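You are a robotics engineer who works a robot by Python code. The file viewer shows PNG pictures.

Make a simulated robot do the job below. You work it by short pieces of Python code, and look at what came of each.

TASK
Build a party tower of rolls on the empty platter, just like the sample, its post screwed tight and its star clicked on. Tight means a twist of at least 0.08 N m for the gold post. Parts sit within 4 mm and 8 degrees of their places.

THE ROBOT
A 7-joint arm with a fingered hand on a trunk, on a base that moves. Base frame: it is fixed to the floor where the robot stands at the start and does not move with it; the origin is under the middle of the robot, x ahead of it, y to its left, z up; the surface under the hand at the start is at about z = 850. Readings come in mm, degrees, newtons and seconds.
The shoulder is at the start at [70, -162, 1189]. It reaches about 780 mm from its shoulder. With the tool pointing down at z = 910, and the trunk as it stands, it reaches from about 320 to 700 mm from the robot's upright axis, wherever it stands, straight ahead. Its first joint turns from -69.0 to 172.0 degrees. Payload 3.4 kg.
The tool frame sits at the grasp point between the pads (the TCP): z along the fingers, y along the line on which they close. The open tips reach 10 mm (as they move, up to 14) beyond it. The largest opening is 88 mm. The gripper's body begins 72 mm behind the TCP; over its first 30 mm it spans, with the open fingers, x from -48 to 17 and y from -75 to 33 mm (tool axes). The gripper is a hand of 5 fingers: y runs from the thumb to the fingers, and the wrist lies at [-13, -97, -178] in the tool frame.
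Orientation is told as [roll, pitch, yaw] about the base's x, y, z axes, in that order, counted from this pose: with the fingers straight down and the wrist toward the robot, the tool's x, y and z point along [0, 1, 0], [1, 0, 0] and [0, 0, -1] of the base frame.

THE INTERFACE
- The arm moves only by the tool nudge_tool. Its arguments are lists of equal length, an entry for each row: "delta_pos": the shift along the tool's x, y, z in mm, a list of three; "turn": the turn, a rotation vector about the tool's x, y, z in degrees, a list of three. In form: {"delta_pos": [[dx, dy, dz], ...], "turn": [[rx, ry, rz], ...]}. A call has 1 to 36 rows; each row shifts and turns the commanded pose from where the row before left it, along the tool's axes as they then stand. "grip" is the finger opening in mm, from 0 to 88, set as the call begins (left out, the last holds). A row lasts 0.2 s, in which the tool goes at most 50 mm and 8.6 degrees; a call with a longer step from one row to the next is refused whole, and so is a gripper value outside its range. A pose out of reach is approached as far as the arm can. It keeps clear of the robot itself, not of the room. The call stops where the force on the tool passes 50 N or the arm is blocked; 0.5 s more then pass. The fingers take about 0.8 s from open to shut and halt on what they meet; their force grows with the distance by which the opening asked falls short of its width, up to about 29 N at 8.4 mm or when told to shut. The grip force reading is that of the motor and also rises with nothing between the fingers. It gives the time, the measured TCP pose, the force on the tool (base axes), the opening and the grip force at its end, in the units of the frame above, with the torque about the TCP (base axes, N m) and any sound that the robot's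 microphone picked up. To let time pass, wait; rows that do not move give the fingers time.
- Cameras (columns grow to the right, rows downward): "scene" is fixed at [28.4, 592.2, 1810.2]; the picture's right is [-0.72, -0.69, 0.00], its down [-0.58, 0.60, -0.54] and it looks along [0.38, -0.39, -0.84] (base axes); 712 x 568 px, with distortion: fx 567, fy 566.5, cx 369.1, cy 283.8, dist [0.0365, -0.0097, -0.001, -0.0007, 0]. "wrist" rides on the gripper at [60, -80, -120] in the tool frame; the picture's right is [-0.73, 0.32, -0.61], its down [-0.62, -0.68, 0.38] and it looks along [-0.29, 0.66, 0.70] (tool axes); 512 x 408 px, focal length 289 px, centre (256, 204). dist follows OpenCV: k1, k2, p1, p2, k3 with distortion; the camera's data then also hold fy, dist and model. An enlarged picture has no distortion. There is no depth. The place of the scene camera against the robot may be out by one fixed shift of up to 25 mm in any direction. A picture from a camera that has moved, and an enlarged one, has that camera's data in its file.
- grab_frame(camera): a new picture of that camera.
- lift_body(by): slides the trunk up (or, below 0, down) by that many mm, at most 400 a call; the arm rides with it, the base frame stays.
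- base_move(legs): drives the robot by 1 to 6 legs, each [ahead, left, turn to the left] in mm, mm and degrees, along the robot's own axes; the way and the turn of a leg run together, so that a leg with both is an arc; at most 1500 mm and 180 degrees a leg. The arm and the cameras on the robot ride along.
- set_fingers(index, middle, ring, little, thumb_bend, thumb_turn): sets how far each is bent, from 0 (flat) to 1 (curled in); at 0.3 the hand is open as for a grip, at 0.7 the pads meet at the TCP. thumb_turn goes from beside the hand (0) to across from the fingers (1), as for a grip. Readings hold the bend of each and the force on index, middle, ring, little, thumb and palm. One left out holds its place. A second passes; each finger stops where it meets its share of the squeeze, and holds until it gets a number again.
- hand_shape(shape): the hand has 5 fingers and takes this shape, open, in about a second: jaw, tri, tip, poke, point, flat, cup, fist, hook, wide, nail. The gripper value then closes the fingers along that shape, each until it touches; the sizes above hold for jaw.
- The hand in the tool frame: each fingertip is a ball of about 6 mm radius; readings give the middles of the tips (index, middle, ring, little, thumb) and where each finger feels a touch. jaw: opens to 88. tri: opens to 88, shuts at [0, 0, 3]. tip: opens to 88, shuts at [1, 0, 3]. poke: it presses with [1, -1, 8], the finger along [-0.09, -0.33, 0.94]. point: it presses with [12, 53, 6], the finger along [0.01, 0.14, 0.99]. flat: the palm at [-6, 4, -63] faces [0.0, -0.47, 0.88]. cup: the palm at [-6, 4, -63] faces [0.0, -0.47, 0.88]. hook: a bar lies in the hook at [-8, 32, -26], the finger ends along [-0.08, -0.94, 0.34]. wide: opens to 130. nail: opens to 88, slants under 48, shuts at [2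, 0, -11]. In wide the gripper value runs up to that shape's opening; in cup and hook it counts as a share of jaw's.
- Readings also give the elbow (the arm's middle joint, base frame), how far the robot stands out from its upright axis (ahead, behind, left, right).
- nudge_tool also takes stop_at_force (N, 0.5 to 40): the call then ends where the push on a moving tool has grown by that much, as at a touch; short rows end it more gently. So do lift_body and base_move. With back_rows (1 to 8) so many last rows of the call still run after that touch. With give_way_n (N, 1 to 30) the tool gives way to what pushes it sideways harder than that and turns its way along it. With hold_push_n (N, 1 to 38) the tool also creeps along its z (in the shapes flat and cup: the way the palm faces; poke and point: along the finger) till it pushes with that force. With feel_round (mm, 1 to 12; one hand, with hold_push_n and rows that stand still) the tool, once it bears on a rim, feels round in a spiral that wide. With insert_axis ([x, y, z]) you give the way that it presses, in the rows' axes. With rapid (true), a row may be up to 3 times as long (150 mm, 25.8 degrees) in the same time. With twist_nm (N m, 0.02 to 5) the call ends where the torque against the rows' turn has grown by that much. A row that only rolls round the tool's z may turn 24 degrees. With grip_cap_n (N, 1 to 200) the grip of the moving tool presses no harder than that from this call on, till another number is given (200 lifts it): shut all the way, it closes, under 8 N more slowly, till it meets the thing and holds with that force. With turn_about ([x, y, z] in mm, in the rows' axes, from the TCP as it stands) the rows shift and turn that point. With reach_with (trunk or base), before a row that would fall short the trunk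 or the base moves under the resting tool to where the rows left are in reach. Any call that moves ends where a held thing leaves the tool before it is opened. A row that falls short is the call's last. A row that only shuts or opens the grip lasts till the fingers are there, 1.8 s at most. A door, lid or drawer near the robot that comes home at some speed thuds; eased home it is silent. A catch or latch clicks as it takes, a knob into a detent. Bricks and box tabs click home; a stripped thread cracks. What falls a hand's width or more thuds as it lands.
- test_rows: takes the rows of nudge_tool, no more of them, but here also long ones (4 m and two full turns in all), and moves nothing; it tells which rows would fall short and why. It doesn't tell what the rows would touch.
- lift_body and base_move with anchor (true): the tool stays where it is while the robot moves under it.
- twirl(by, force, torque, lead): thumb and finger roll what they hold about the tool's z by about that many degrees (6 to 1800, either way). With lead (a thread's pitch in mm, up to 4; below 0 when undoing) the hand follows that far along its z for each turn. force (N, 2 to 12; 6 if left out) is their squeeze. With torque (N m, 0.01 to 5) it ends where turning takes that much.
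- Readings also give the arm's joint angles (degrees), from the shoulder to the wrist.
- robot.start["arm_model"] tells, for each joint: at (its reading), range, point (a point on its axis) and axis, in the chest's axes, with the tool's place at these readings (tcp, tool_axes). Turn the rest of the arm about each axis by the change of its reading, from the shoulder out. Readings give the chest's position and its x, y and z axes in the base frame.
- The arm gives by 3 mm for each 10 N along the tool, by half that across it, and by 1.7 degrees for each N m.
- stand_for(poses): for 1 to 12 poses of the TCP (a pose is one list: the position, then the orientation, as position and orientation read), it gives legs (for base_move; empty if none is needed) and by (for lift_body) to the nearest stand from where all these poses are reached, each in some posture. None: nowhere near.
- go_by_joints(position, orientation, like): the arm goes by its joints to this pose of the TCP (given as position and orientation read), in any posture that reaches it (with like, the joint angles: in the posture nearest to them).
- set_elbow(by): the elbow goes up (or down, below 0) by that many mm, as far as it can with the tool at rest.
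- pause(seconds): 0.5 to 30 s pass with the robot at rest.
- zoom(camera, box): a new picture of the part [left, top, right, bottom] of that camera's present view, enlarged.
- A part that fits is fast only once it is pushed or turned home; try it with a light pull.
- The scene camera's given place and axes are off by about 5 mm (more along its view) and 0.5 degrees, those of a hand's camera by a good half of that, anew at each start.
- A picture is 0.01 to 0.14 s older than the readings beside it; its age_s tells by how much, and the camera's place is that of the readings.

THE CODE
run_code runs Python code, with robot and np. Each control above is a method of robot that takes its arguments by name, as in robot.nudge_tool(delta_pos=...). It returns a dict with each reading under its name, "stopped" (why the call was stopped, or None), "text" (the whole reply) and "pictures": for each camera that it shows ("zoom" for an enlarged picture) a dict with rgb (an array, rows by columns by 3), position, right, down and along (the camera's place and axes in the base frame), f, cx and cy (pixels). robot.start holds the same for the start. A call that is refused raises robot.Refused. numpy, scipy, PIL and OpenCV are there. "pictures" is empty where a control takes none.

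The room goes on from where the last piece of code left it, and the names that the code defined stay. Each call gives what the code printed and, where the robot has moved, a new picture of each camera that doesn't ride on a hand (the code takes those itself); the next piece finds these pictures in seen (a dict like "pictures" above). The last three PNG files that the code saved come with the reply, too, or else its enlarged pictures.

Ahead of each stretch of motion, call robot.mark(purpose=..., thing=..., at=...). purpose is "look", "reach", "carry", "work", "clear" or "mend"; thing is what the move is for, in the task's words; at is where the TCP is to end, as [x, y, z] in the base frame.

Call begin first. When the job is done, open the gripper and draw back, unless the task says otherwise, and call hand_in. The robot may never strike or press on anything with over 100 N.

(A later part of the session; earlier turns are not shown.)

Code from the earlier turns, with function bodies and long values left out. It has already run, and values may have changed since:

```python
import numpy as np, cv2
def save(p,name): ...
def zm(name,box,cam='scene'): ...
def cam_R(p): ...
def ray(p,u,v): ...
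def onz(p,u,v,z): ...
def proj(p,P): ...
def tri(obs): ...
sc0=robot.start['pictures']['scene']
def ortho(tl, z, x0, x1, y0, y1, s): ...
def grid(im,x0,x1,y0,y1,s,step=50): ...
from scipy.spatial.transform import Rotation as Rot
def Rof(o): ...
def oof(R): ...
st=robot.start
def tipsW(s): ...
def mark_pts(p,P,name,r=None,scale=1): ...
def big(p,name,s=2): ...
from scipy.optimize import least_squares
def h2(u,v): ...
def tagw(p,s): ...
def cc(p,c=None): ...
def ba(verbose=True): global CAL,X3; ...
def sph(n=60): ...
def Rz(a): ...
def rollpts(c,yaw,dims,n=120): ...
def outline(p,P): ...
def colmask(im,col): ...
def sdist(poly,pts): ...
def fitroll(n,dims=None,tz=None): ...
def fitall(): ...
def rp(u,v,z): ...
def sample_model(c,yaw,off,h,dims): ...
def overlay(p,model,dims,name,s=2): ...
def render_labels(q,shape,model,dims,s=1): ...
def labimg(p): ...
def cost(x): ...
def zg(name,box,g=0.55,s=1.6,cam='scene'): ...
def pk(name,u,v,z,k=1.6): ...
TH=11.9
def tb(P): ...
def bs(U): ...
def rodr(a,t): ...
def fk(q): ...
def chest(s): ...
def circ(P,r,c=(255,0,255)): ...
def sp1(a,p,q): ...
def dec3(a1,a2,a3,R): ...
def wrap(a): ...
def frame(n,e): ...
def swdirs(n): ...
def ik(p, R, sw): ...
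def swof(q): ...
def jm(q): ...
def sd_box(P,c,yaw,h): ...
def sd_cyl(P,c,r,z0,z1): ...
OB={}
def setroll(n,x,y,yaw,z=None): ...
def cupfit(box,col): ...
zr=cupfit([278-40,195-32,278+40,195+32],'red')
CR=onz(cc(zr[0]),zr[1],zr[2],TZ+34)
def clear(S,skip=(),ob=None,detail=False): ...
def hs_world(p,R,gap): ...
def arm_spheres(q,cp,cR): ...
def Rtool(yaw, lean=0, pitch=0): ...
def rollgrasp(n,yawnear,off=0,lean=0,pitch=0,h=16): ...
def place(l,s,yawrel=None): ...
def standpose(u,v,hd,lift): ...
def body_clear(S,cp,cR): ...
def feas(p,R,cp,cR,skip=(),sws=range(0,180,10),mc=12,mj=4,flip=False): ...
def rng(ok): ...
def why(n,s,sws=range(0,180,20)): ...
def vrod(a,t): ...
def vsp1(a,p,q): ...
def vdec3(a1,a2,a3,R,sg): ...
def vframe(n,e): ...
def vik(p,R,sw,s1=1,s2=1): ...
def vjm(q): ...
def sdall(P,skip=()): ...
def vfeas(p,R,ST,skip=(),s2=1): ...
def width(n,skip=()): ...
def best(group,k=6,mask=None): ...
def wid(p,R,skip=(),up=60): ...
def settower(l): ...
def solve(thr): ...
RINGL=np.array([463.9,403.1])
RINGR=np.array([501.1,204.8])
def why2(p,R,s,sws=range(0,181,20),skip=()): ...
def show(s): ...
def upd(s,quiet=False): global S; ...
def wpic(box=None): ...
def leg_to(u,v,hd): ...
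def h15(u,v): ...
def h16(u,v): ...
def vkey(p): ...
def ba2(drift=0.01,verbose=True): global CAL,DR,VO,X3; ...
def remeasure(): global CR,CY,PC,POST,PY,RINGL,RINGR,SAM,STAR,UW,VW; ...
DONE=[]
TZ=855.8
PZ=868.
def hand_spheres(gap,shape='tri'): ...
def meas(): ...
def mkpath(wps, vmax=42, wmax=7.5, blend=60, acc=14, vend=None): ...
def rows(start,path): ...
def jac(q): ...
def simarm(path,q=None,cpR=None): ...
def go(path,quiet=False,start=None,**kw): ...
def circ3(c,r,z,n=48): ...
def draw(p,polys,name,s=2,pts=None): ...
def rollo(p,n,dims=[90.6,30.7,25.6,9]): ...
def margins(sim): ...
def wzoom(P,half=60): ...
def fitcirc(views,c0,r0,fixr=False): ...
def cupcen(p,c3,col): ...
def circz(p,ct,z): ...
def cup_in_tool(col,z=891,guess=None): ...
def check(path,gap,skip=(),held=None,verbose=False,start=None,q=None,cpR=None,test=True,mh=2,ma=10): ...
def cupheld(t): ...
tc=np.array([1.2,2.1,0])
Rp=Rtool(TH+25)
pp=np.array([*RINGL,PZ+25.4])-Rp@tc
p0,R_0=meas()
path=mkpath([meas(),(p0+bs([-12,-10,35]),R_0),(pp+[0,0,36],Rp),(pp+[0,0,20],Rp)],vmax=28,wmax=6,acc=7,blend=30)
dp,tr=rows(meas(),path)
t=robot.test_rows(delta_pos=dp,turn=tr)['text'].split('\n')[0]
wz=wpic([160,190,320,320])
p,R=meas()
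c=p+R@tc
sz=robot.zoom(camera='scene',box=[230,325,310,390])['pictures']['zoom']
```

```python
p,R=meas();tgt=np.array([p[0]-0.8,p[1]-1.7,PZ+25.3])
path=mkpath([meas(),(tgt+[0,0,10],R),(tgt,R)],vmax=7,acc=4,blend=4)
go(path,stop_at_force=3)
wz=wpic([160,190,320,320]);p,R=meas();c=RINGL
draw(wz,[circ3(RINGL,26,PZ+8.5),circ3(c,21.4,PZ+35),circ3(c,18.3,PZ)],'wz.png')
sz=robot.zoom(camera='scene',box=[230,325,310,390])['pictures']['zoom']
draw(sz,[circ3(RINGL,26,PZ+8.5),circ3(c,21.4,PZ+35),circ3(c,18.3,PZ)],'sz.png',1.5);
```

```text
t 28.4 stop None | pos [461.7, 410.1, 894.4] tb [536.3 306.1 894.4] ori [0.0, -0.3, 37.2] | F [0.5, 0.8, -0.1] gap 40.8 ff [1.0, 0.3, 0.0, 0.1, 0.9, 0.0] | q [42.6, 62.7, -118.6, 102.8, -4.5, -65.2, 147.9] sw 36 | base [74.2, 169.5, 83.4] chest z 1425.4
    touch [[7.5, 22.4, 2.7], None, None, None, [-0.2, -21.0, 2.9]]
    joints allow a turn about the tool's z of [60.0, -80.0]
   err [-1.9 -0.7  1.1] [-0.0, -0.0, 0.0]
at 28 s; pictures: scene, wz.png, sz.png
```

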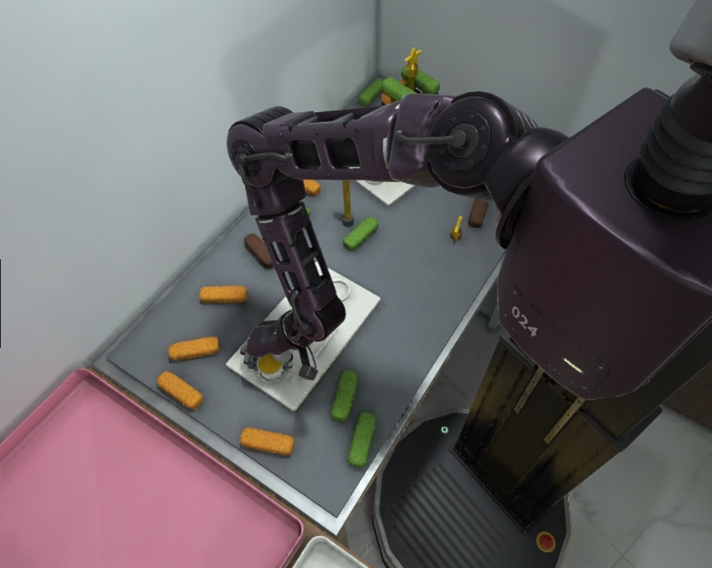

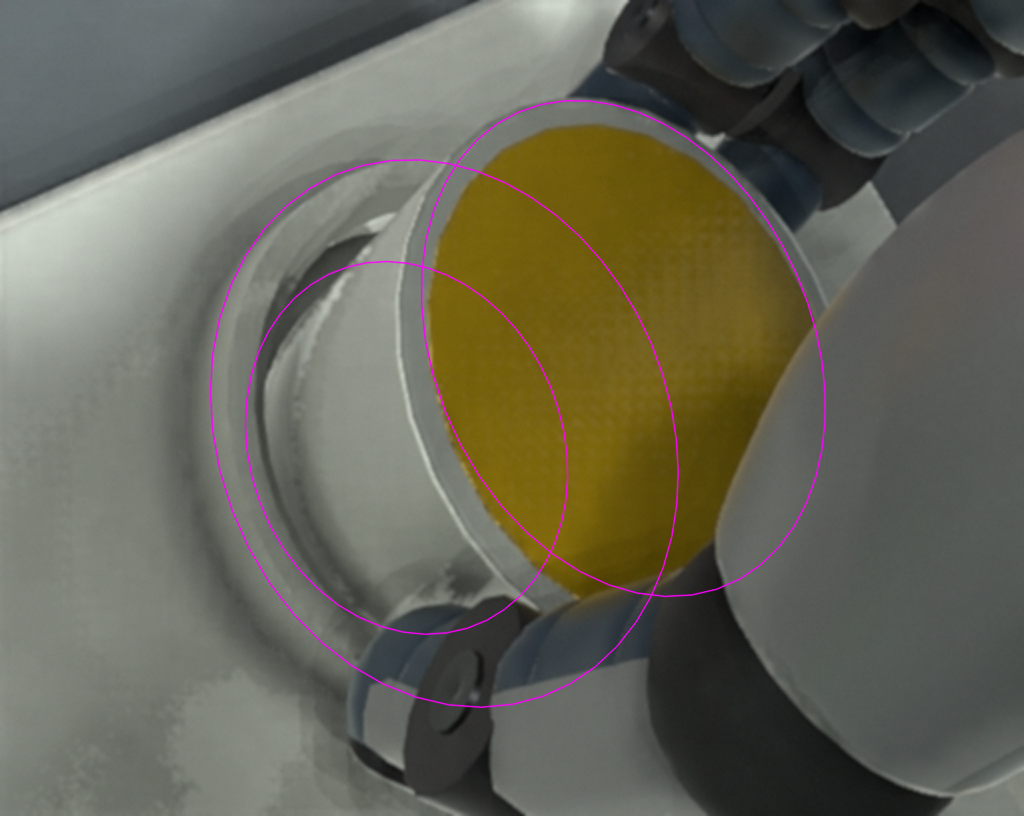

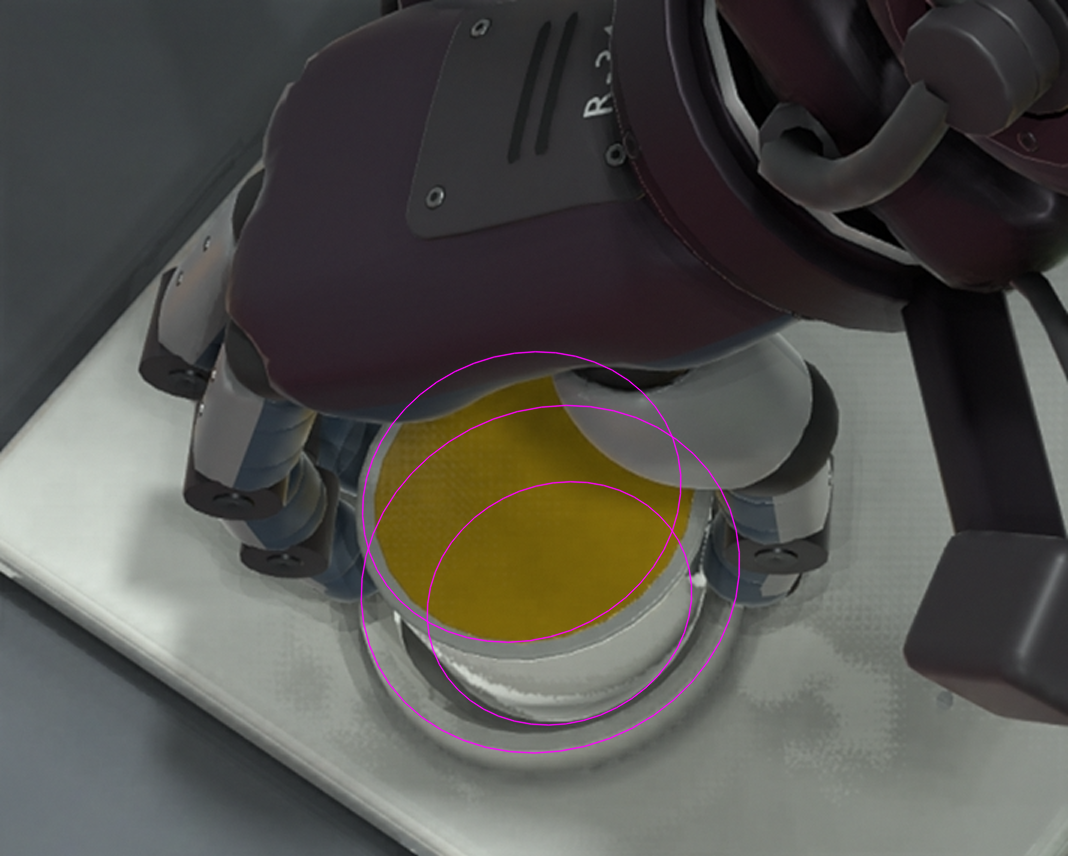

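```python
EST=(np.array([462.4,410.4,893.9]),meas()[1])
def fuse(pred,K):
    global EST
    p,R=meas();d=Rot.from_matrix(R@pred[1].T).as_rotvec()
    if np.linalg.norm(p-pred[0])>3.5 or np.degrees(np.linalg.norm(d))>0.9: K=1
    EST=(pred[0]+K*(p-pred[0]),Rot.from_rotvec(K*d).as_matrix()@pred[1])
def go(path,quiet=False,**kw):
    dp,tr=rows(EST,path);L=np.linalg.norm(path[-1][0]-EST[0]);s=upd(robot.nudge_tool(delta_pos=dp,turn=tr,**kw),quiet)
    p,R=meas()
    if not quiet: print('   err',p-path[-1][0],np.degrees(Rot.from_matrix(R@path[-1][1].T).as_rotvec()).round(2).tolist())
    fuse(path[-1],1 if s['stopped'] else (0.6 if L>100 else 0.35));return s
def grip(g,quiet=False,**kw):
    s=upd(robot.nudge_tool(delta_pos=[[0,0,0]],turn=[[0,0,0]],grip=g,**kw),quiet);fuse(EST,0.25);return s
def wpic(box=None):
    p=(robot.grab_frame(camera='wrist')['pictures']['wrist'] if box is None else robot.zoom(camera='wrist',box=[int(round(b)) for b in box])['pictures']['zoom'])
    p=dict(p);pm,Rm=meas();D=EST[1]@Rm.T
    p['position']=EST[0]+D@(np.array(p['position'])-pm)
    for k in('right','down','along'): p[k]=D@np.array(p[k])
    p['toolR']=EST[1];p['toolP']=EST[0].copy();return p
def show(s):
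    U=tb(s['position']);o=s['orientation']
    print('t',s['clock'],'stop',s['stopped'],'| pos',s['position'],'tb',U,'ori',o,'| F',s['contact_force'],'gap',s['finger_gap'],'ff',[s['finger forces'][i] for i in(0,1,4)],s['finger forces'][2]+s['finger forces'][3]+s['finger forces'][5]>0.6,'| q',np.round(s['joint angles']).astype(int).tolist(),'sw',round(swof(np.array(s['joint angles']))),'cz',s['chest position'][2])
    for k in s:
        if k not in st and k not in('text',"joints allow a turn about the tool's z of"): print('   ',k,s[k])
robot.mark(purpose='clear',thing='yellow dip',at=(EST[0]+[0,0,40]).round(1).tolist())
grip(60,grip_cap_n=4)
DONE.append('yel');OB['yel']=('cyl',RINGL,24.2,PZ,PZ+35)
CR=np.array([*circz(zr[0],cupcen(zr[0],CR,'red'),891)[0][:2],891]);OB['red']=('cyl',CR[:2],24.2,850,891);print(CR)
for yw in(-20,-30,-40):
    gr=np.array([CR[0],CR[1],TZ+25]);Rr=Rtool(TH+yw)
    path=mkpath([EST,(EST[0]+[0,0,55],EST[1]),(bs([720,60,945]),Rr),(gr+bs([-10,8,48]),Rr)],blend=40)
    ok=check(path+mkpath([path[-1],(gr+[0,0,25],Rr),(gr,Rr)],vmax=20),60,skip=('table',));print(yw,ok)
```

```text
t 29.6 stop None | pos [461.9, 410.3, 894.0] tb [536.6 306.2 894. ] ori [0.0, -0.3, 37.2] | F [0.5, 0.1, -0.5] gap 62.1 ff [0.1, 0.0, 0.0] False | q [43, 63, -119, 103, -4, -65, 148] sw 36 cz 1425.4
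    mean force [0.21, 0.31, 0.11]
[760.6 137.6 891. ]
18 rows; hand (2.9, 'yel', 9, 0) arm (21.7, 'post', 0, 17) held  ikerr 0.3 margins [ 0. 20.] q end [-15.  63. -65.  33.   8.  -6. 159.] sw 11
-20 True
18 rows; hand (2.9, 'yel', 9, 0) arm (41.4, 'post', 0, 17) held  ikerr 0.3 margins [ 0. 19.] q end [   3.   65. -101.   34.   35.   -6.  163.] sw -10
-30 True
19 rows; hand (2.9, 'yel', 9, 0) arm (59.4, 'post', 0, 18) held  ikerr 0.3 margins [1. 9.] q end [  15.   62. -129.   32.  102.   -6.  121.] sw -26
-40 True
at 30 s; pictures: scene
```

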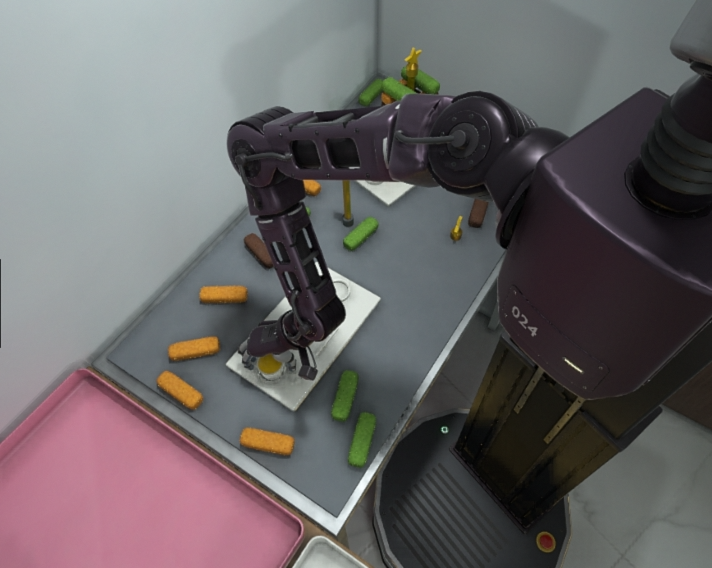

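```python
Rr=Rtool(TH-32)
path=mkpath([EST,(EST[0]+[0,0,55],EST[1]),(bs([720,110,948]),Rtool(TH-5)),(gr+bs([-10,8,48]),Rr)],blend=45)
ok=check(path+mkpath([path[-1],(gr+[0,0,25],Rr),(gr,Rr)],vmax=20),60,skip=('table',))
if ok:
    robot.mark(purpose='reach',thing='red dip',at=gr.round(1).tolist())
    go(path)
    wz=wzoom(CR,60);x,e=circz(wz,cupcen(wz,CR,'red'),891);print(x,e,CR)
    w3=wpic();draw(w3,[circ3(CR,24.2,891),rollo(w3,'g3'),rollo(w3,'o1')],'w3.png')
    sz=robot.zoom(camera='scene',box=[230,325,310,390])['pictures']['zoom']
    c=onz(cc(sz),356,285,PZ+35);print('yellow at',circz(sz,cupcen(sz,np.array([*RINGL,PZ+35]),'yel'),PZ+35),RINGL);draw(sz,[circ3(RINGL,21.4,PZ+35)],'sz.png',1)
```

```text
18 rows; hand (2.9, 'yel', 9, 0) arm (45.0, 'post', 0, 17) held  ikerr 0.3 margins [ 0. 23.] q end [   5.   64. -106.   34.   45.   -6.  157.] sw -13
t 33.0 stop None | pos [749.5, 141.6, 929.2] tb [762.6 -16.  929.2] ori [-0.1, 0.1, -20.1] | F [-0.2, -0.5, 0.3] gap 62.1 ff [0.1, 0.1, 0.0] False | q [-4, 80, -87, 61, 23, -19, 169] sw -1 cz 1426.4
   err [ 0.3 -1.7  0.4] [-0.06, 0.13, 0.0]
[761.1 138.3  21.2] 0.06896980302384116 [760.6 137.6 891. ]
yellow at (array([463.2, 411.5,  21.4]), np.float64(0.08345679260019011)) [464.4 412.7]
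at 33 s; pictures: scene, w3.png, sz.png
```

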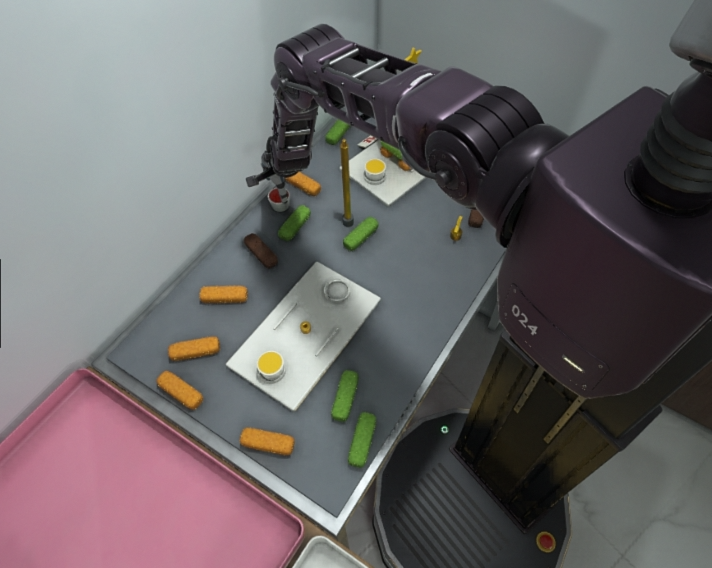

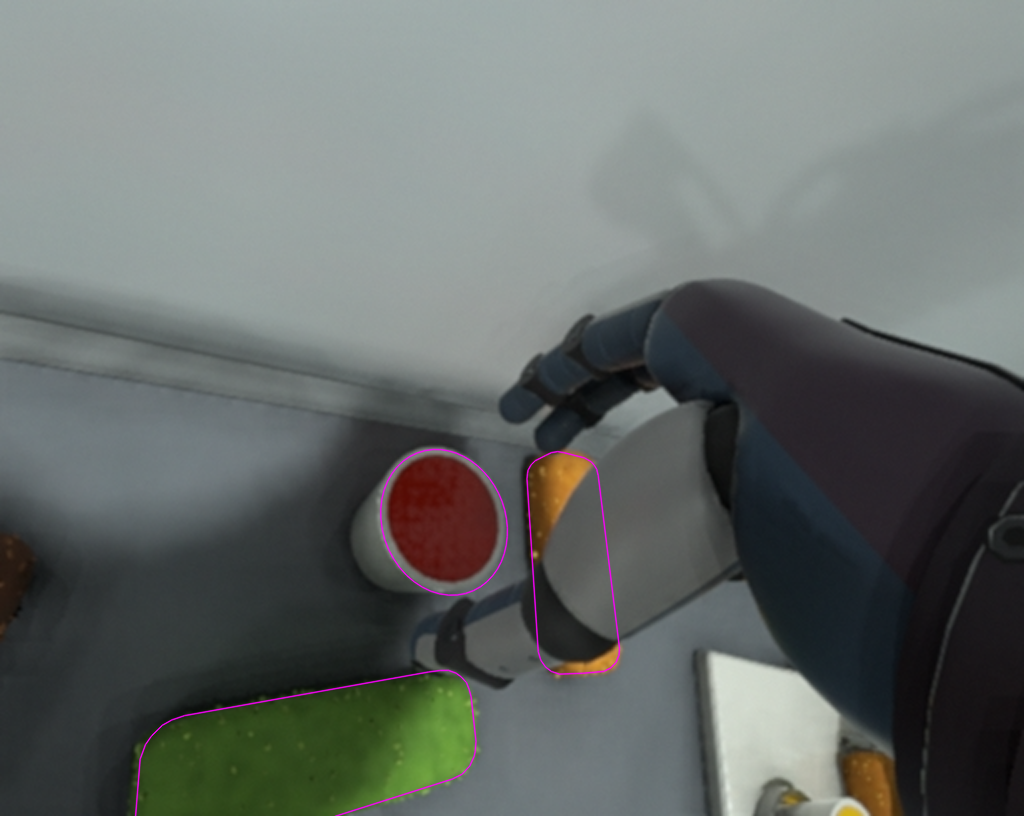

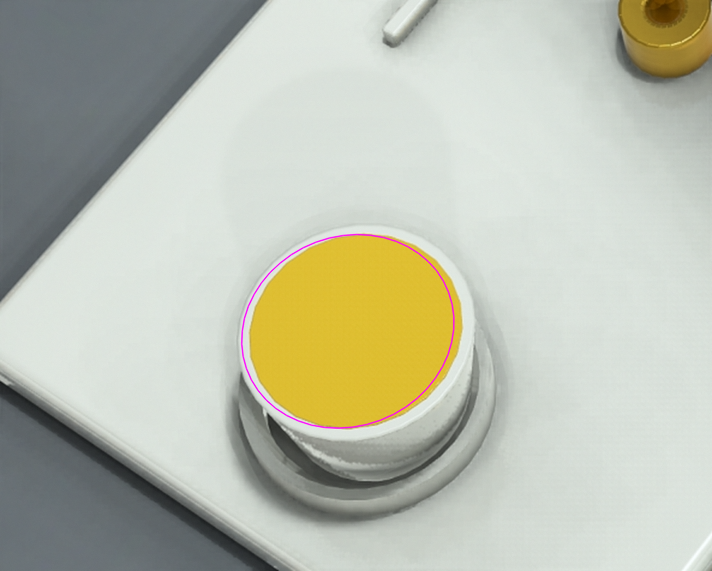

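```python
CR=np.array([x[0],x[1],891.]);gr=np.array([x[0],x[1],TZ+25])+Rr@[0.6,-0.4,0]
path=mkpath([EST,(gr+[0,0,25],Rr),(gr,Rr)],vmax=18,acc=8,blend=16)
if check(path,60,skip=('table',)):
    go(path)
    wz,x,e,t_=cup_in_tool('red');t_=(np.array([x[0],x[1],891])-EST[0])@EST[1];print(x,t_)
    if abs(t_[0]+0.5)<2 and abs(t_[1])<3:
        grip(40.6,grip_cap_n=3)
        wz,x,e,t_=cup_in_tool('red');t_=(np.array([x[0],x[1],891])-EST[0])@EST[1];print(x,t_);big(wz,'wz.png')
```

```text
5 rows; hand (4.8, 'red', 26, 4) arm (45.8, 'post', 0, 4) held  ikerr 0.2 margins [ 5. 33.] q end [   3.   65. -101.   35.   46.   -8.  153.] sw -9
t 34.5 stop None | pos [762.7, 137.5, 880.5] tb [774.7 -22.7 880.5] ori [0.0, -0.1, -20.5] | F [0.6, -0.4, -0.5] gap 62.2 ff [0.0, 0.1, 0.0] False | q [0, 65, -95, 34, 51, -8, 145] sw -5 cz 1426.5
   err [ 1.7 -1.5 -0.3] [-0.03, -0.09, -0.4]
[761.2 137.   21.2] [ -1.5   0.2 -10.3]
t 36.2 stop None | pos [762.6, 137.3, 880.3] tb [774.5 -22.9 880.3] ori [0.0, -0.2, -20.6] | F [-0.1, -0.3, -0.7] gap 39.3 ff [1.4, 0.4, 1.5] False | q [0, 65, -95, 34, 51, -8, 145] sw -5 cz 1426.5
    mean force [-0.08, 0.16, -0.12]
    touch [[6.2, 18.6, 3.0], [-6.8, 20.4, 2.3], None, None, [-0.8, -23.3, 1.9]]
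[765.  135.9  20.2] [ -1.    3.8 -10.4]
at 36 s; pictures: scene, wz.png
```

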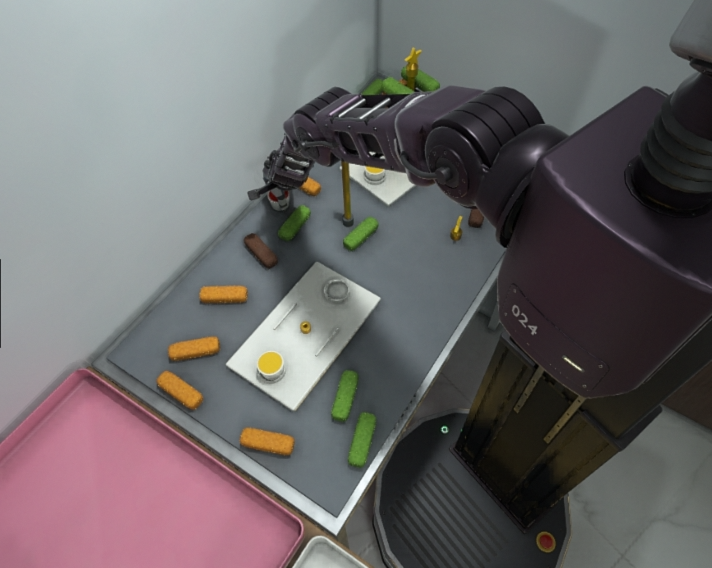

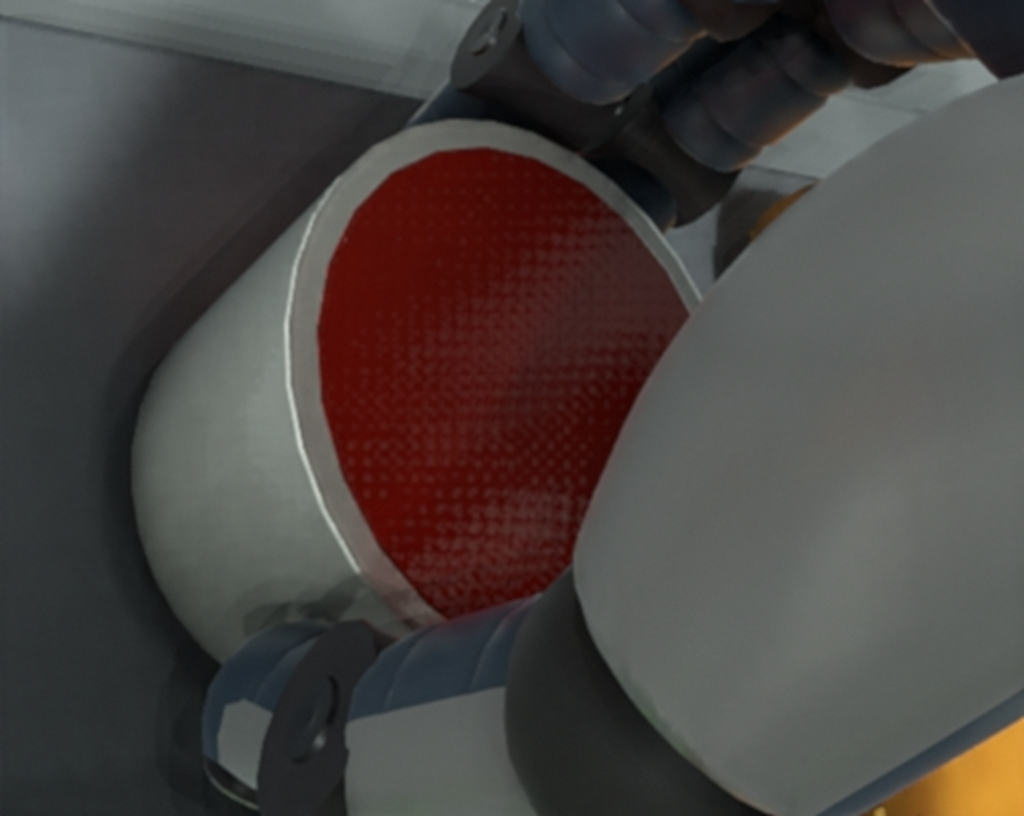

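```python
def lidfit(wz,col,z,c0):
    ct=cupcen(wz,c0,col);q=cc(wz);W=np.array([onz(q,u,v,z) for u,v in ct[::4]])
    Lc=(W-c0)@EST[1];keep=(Lc[:,0]+0.35*Lc[:,1]>0);W=W[keep][:,:2]
    s=least_squares(lambda x:np.linalg.norm(W-x,axis=1)-21.3,c0[:2],loss='cauchy',f_scale=0.3);return np.array([*s.x,z]),np.sqrt(np.mean(s.fun**2))
c,e=lidfit(wz,'red',891,np.array([*EST[0][:2],891]));tc=(c-EST[0])@EST[1];print(tc,e);tc[2]=0
hz=EST[0][2]-TZ
for yw in(-30,-15,0,20,60):
    Rp=Rtool(TH+yw);pp=np.array([*RINGR,PZ+hz])-Rp@tc
    path=mkpath([EST,(EST[0]+[0,0,52],EST[1]),(bs([660,70,935]),Rtool(TH+(yw-32)/2)),(pp+[0,0,40],Rp),(pp+[0,0,20],Rp)],vmax=28,wmax=6,acc=7,blend=30)
    print(yw,check(path+[(pp+[0,0,10],Rp),(pp,Rp)],42,skip=('red','table'),held=cupheld(tc)-[0,0,1,0]))
```

```text
[ -2.3   3.9 -10.4] 2.7938875267489407
19 rows; hand (14.3, 'plat', 14, 18) arm (44.8, 'post', 0, 0) held [(0.8, 'plat', 0, 18), (10.8, 'plat', 0, 17)] ikerr 0.3 margins [0. 4.] q end [-27.  66. -49. 106.   7. -75. 168.] sw 30
-30 True
19 rows; hand (14.3, 'plat', 14, 18) arm (44.8, 'post', 0, 0) held [(0.8, 'plat', 0, 18), (10.8, 'plat', 0, 17)] ikerr 0.3 margins [0. 7.] q end [-25.  69. -58. 107.  -4. -72. 166.] sw 15
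-15 True
19 rows; hand (14.3, 'plat', 14, 18) arm (44.8, 'post', 0, 0) held [(0.8, 'plat', 0, 18), (10.8, 'plat', 0, 17)] ikerr 0.3 margins [ 0. 11.] q end [-32.  68. -53. 106. -17. -67. 159.] sw 7
0 True
19 rows; hand (14.3, 'plat', 14, 18) arm (44.8, 'post', 0, 0) held [(0.8, 'plat', 0, 18), (10.8, 'plat', 0, 17)] ikerr 0.1 margins [ 0. 16.] q end [-44.  67. -43. 103. -35. -57. 152.] sw 2
20 True
24 rows; hand (14.3, 'plat', 14, 23) arm (44.8, 'post', 0, 0) held [(0.8, 'plat', 0, 23), (10.8, 'plat', 0, 22)] ikerr 0.3 margins [0. 1.] q end [-55.  67. -31.  92. -78. -36. 155.] sw 2
60 True
at 36 s; pictures: scene
```

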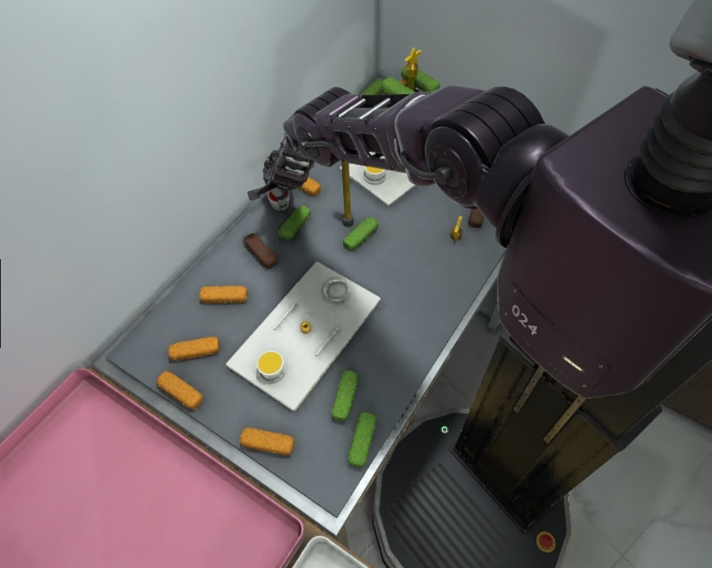

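```python
def cupcen(p,c3,col):
    q=cc(p);im=cv2.GaussianBlur(np.asarray(p['rgb']).astype(np.float32),(0,0),1.2);r,g,b=im[...,0],im[...,1],im[...,2]
    m=((r>1.35*g)&(r>1.35*b)&(r>15)) if col=='red' else ((g>1.5*b)&(g>0.6*r)&(r>g*0.95)&(r>30))
    k,lab=cv2.connectedComponents(m.astype(np.uint8));u,v=proj(q,c3)[0].round().astype(int);l=lab[v,u]
    cs,_=cv2.findContours((lab==l).astype(np.uint8),cv2.RETR_EXTERNAL,cv2.CHAIN_APPROX_NONE);return max(cs,key=len)[:,0,:].astype(float)
def lidfit(wz,col,z,c0):
    ct=cupcen(wz,c0+EST[1]@[8,0,0],col);q=cc(wz);W=np.array([onz(q,u,v,z) for u,v in ct[::4]])
    Lc=(W-c0)@EST[1];keep=(Lc[:,0]>2)&(np.linalg.norm(Lc[:,:2],axis=1)>16)|(Lc[:,1]>12);W=W[keep][:,:2]
    s=least_squares(lambda x:np.linalg.norm(W-x,axis=1)-21.25,c0[:2],loss='cauchy',f_scale=0.3);return np.array([*s.x,z]),np.sqrt(np.mean(s.fun**2))
c,e=lidfit(wz,'red',891,np.array([*EST[0][:2],891]));tc=(c-EST[0])@EST[1];print(tc,e);tc[2]=0
draw(wz,[circ3(c,21.25,891),circ3(c,18.3,TZ)],'wz.png');
```

```text
[ -2.    3.9 -10.4] 1.5222973448013406
at 36 s; pictures: wz.png
```

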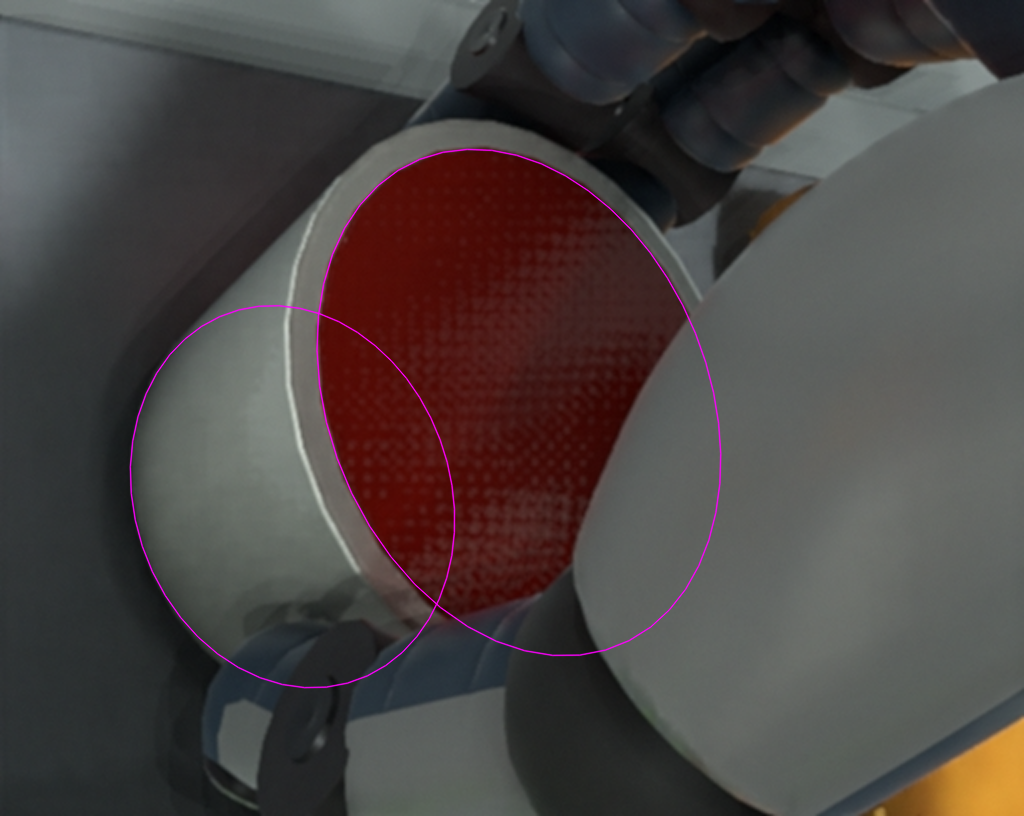

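```python
tc=np.array([0,0.5,0]);Rp=Rtool(TH+10);pp=np.array([*RINGR,PZ+hz])-Rp@tc
path=mkpath([EST,(EST[0]+[0,0,52],EST[1]),(bs([660,70,935]),Rtool(TH-8)),(pp+[0,0,40],Rp),(pp+[0,0,20],Rp)],vmax=26,wmax=6,acc=6,blend=30)
if check(path+[(pp+[0,0,10],Rp),(pp,Rp)],42,skip=('red','table'),held=cupheld(tc)-[0,0,1,0]):
    robot.mark(purpose='carry',thing='red dip',at=pp.round(1).tolist())
    go(path)
    p,R=EST;c=p+R@tc
    wz=wpic([160,190,320,320]);pl=[circ3(RINGR,26,PZ+8.5),circ3(c,21.3,p[2]+10.4),circ3(c,18.3,p[2]-hz)]
    draw(wz,pl,'wz.png')
    u,v=proj(cc(sc0),c)[0].round().astype(int).tolist();sz=robot.zoom(camera='scene',box=[u-40,v-28,u+40,v+36])['pictures']['zoom'];draw(sz,pl,'sz.png',1.5)
```

```text
20 rows; hand (14.3, 'plat', 14, 19) arm (44.8, 'post', 0, 0) held [(0.8, 'plat', 0, 19), (10.8, 'plat', 0, 18)] ikerr 0.3 margins [ 1. 16.] q end [-42.  67. -43. 104. -26. -61. 154.] sw 6
t 40.4 stop None | pos [500.0, 208.7, 913.4] tb [532.3 101.1 913.4] ori [0.3, 0.1, 21.9] | F [-0.6, 0.2, -0.8] gap 39.9 ff [0.7, 0.3, 0.9] False | q [-44, 71, -44, 109, -26, -64, 156] sw 2 cz 1426.6
    touch [[5.5, 18.3, 2.6], None, None, None, [-0.8, -23.4, 1.7]]
   err [-1.2 -2.3  0.6] [0.24, 0.2, -0.0]
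at 40 s; pictures: scene, wz.png, sz.png
```

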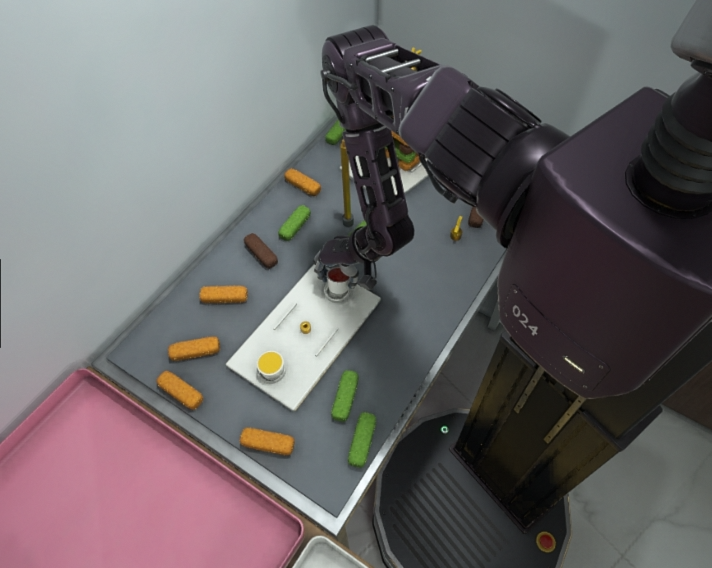

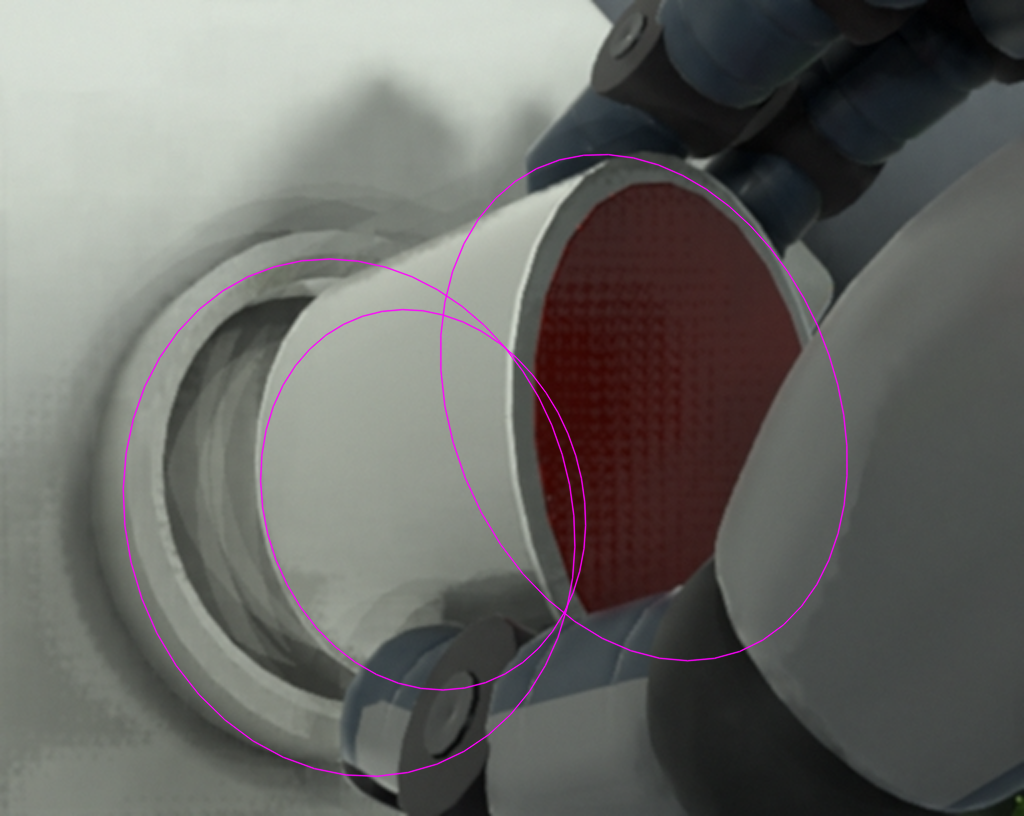

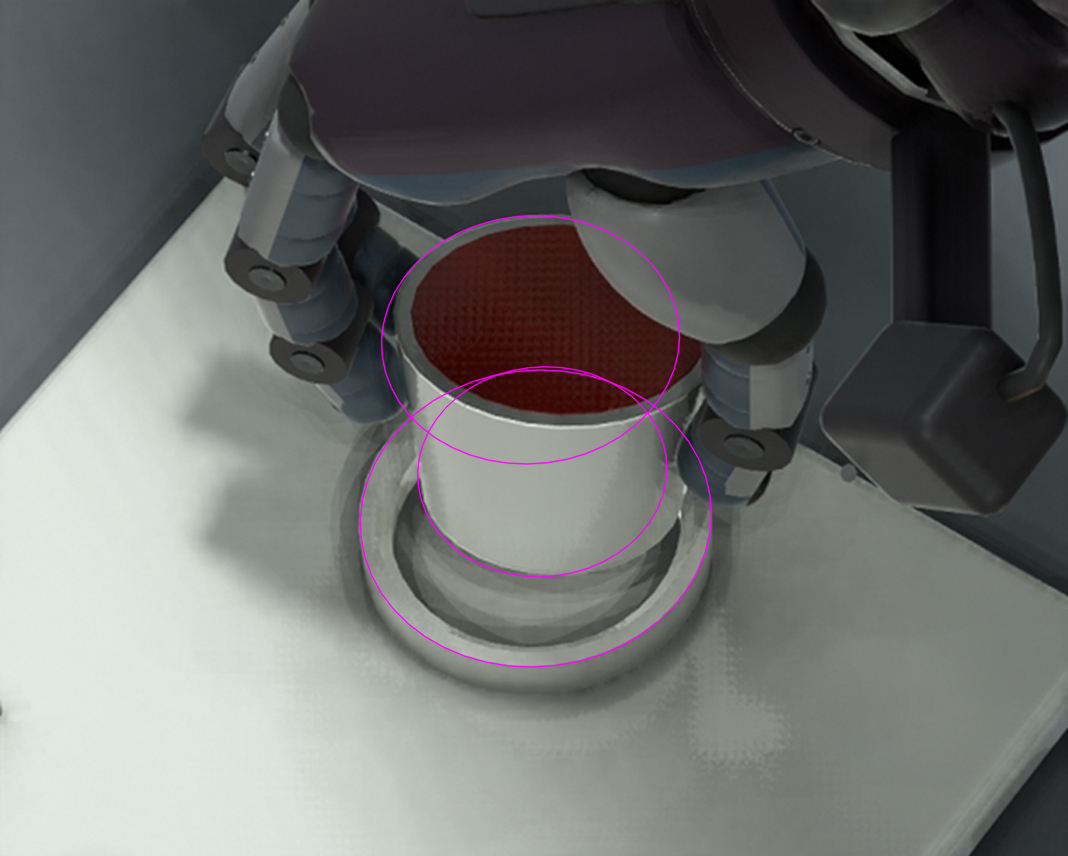

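```python
q=cc(wz)
ringin=[(300,296),(250,308),(205,348),(172,410),(163,470),(172,540),(210,615),(270,672),(335,699)]
W=np.array([onz(q,*h2(u,v),PZ+6.5) for u,v in ringin])[:,:2]
s=least_squares(lambda x:np.linalg.norm(W-x[:2],axis=1)-x[2],[*RINGR,21]);print('ring by wrist',s.x,np.abs(s.fun).max(),RINGR)
qs=cc(sz);Ws=np.array([onz(qs,*h15(u,v),PZ+6.5) for u,v in [(415,485),(393,545),(420,605),(470,636),(535,646),(600,628),(655,585),(678,525)]])[:,:2]
s2=least_squares(lambda x:np.linalg.norm(Ws-x[:2],axis=1)-x[2],[*RINGR,21]);print('ring by scene',s2.x,np.abs(s2.fun).max())
s=least_squares(lambda x:np.linalg.norm(W-x[:2],axis=1)-s2.x[2],[*RINGR]);print('wrist, fixed r',s.x);ringw=s.x
lid=[(655,183),(610,195),(570,240),(543,310),(534,400),(545,500),(570,575),(588,610),(710,205),(765,270),(800,345)]
bot=[(300,312),(270,365),(257,430),(268,520),(300,600),(345,665)]
def cupm(x):
    Rc=Rot.from_rotvec([x[3],x[4],0]).as_matrix();return Rc
def resc(x):
    Rc=cupm(x);n=Rc[:,2];out=[]
    for L,h,r in((lid,35,21.25),(bot,0,18.3)):
        c=x[:3]+n*h
        for u,v in L:
            o,d=ray(q,*h2(u,v));P=o+d*((c-o)@n)/(d@n);out.append(np.linalg.norm(P-c)-r)
    return out
s=least_squares(resc,[*EST[0][:2],EST[0][2]-hz,0,0]);n=cupm(s.x)[:,2]
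print('foot in tool',(s.x[:3]-EST[0])@EST[1],'axis in tool',(n@EST[1]).round(2).tolist(),np.abs(s.fun).max());CUPX=s.x
mark_pts(cc(sz),EST[0]+np.array(S['fingertips'])[[0,1,4]]@EST[1].T,'sz.png',6,1.5);print(S['fingertips'])
```

```text
ring by wrist [502.8 213.1  20.9] 0.3055100107235411 [501.7 211.2]
ring by scene [501.1 212.   20.6] 0.8949353217892302
wrist, fixed r [502.5 213.3]
foot in tool [ 3.3  1.8 27.4] axis in tool [-0.28, 0.03, -0.96] 1.1411158077069068
[[6.3, 22.6, 2.5], [-7.3, 26.1, 3.3], [-21.5, -5.0, -47.6], [-31.1, -5.7, -52.4], [1.1, -29.1, 2.1]]
at 40 s; pictures: sz.png
```

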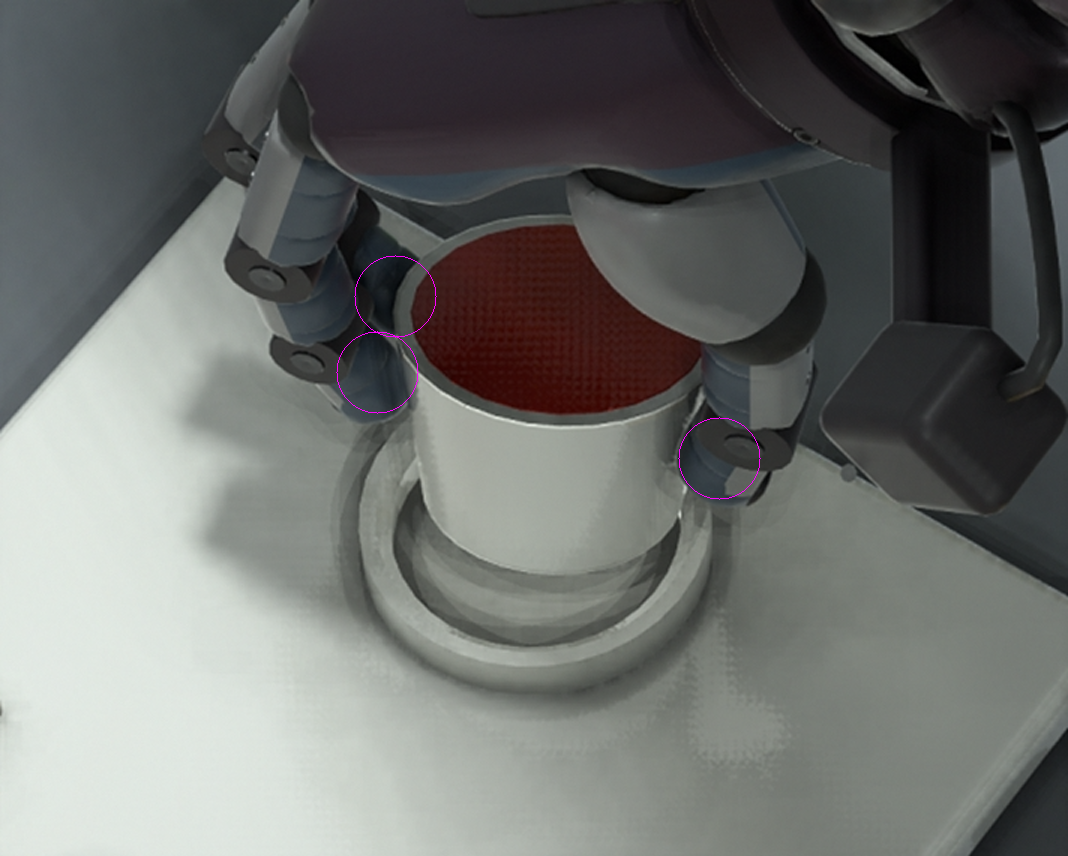

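```python
slid=[(412,315),(430,268),(480,237),(540,225),(430,365),(490,400),(560,413),(630,405),(690,370)];sbot=[(425,505),(460,548),(520,572),(580,572),(640,550),(678,515)]
dws=np.array([*(ringw-RINGR),0])*0.8
def resc(x):
    Rc=cupm(x);n=Rc[:,2];out=[]
    for qq,hh,LL,off in((q,h2,(lid,bot),0*dws),(qs,h15,(slid,sbot),dws)):
        for L,h,r in((LL[0],35,21.25),(LL[1],0,18.3)):
            c=x[:3]+n*h
            for u,v in L:
                o,d=ray(qq,*hh(u,v));o=o+off;P=o+d*((c-o)@n)/(d@n);out.append(np.linalg.norm(P-c)-r)
    return out
s=least_squares(resc,CUPX,loss='soft_l1',f_scale=0.4);n=cupm(s.x)[:,2]
ft=(s.x[:3]-EST[0])@EST[1];nt=n@EST[1];print('foot in tool',ft,'axis in tool',nt.round(2).tolist(),np.abs(s.fun).max())
ax=np.cross(n,[0,0,1]);ang=np.arcsin(np.linalg.norm(ax));Rn=Rot.from_rotvec(ax/np.linalg.norm(ax)*ang*0.9).as_matrix()@EST[1];print(np.degrees(ang))
pn=np.array([*(ringw*0.8+RINGR*0.2),PZ+0.5])-Rn@ft
path=mkpath([EST,(pn+[0,0,13],Rn),(pn,Rn)],vmax=8,wmax=4,acc=4,blend=3)
print(pn,check(path,42,skip=('red','table'),mh=1))
```

```text
foot in tool [ 4.  -0.8 24.9] axis in tool [-0.27, 0.04, -0.96] 2.0991304413429646
15.835223879955937
7 rows; hand (15.6, 'plat', 9, 6) arm (148.7, 'post', 1, 0) held  ikerr 0.2 margins [ 6. 19.] q end [-34.  64. -45. 106. -14. -74. 134.] sw 21
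[501.4 214.7 893.7] True
at 40 s; pictures: scene
```

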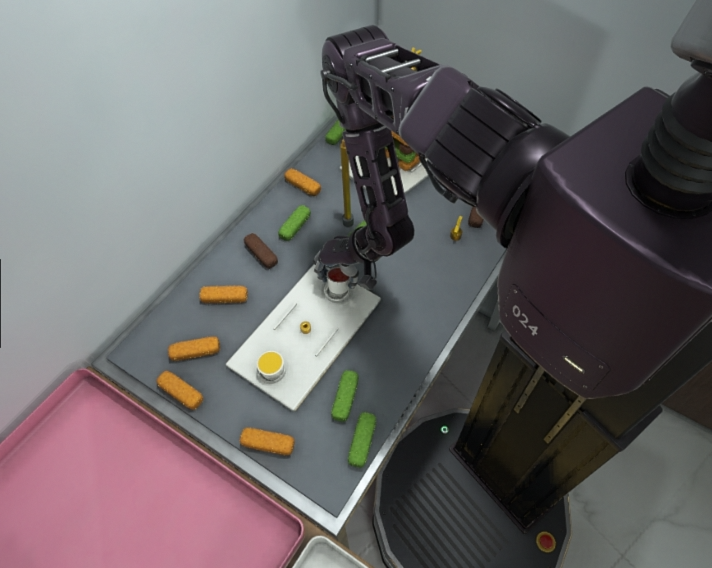

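```python
go(path,stop_at_force=3)
pl=[circ3(RINGR,26,PZ+8.5),circ3(RINGR,21.3,PZ+35)]
wz=wpic([160,190,320,320]);draw(wz,[circ3(ringw,26,PZ+8.5),circ3(ringw,21.3,PZ+35)],'wz.png')
u,v=proj(cc(sc0),[*RINGR,PZ+20])[0].round().astype(int).tolist();sz=robot.zoom(camera='scene',box=[u-40,v-32,u+40,v+32])['pictures']['zoom'];draw(sz,pl,'sz.png',1.5);
```

```text
t 43.0 stop None | pos [501.3, 214.5, 895.1] tb [534.8 106.5 895.1] ori [-14.3, -2.0, 22.2] | F [0.1, 0.8, 0.4] gap 39.9 ff [0.7, 0.3, 0.9] False | q [-34, 64, -44, 107, -13, -74, 134] sw 22 cz 1426.6
    touch [[6.0, 19.1, 3.3], None, None, None, [-1.5, -23.0, 2.1]]
   err [-0.1 -0.2  1.4] [-0.47, 0.06, 0.02]
at 43 s; pictures: scene, wz.png, sz.png
```

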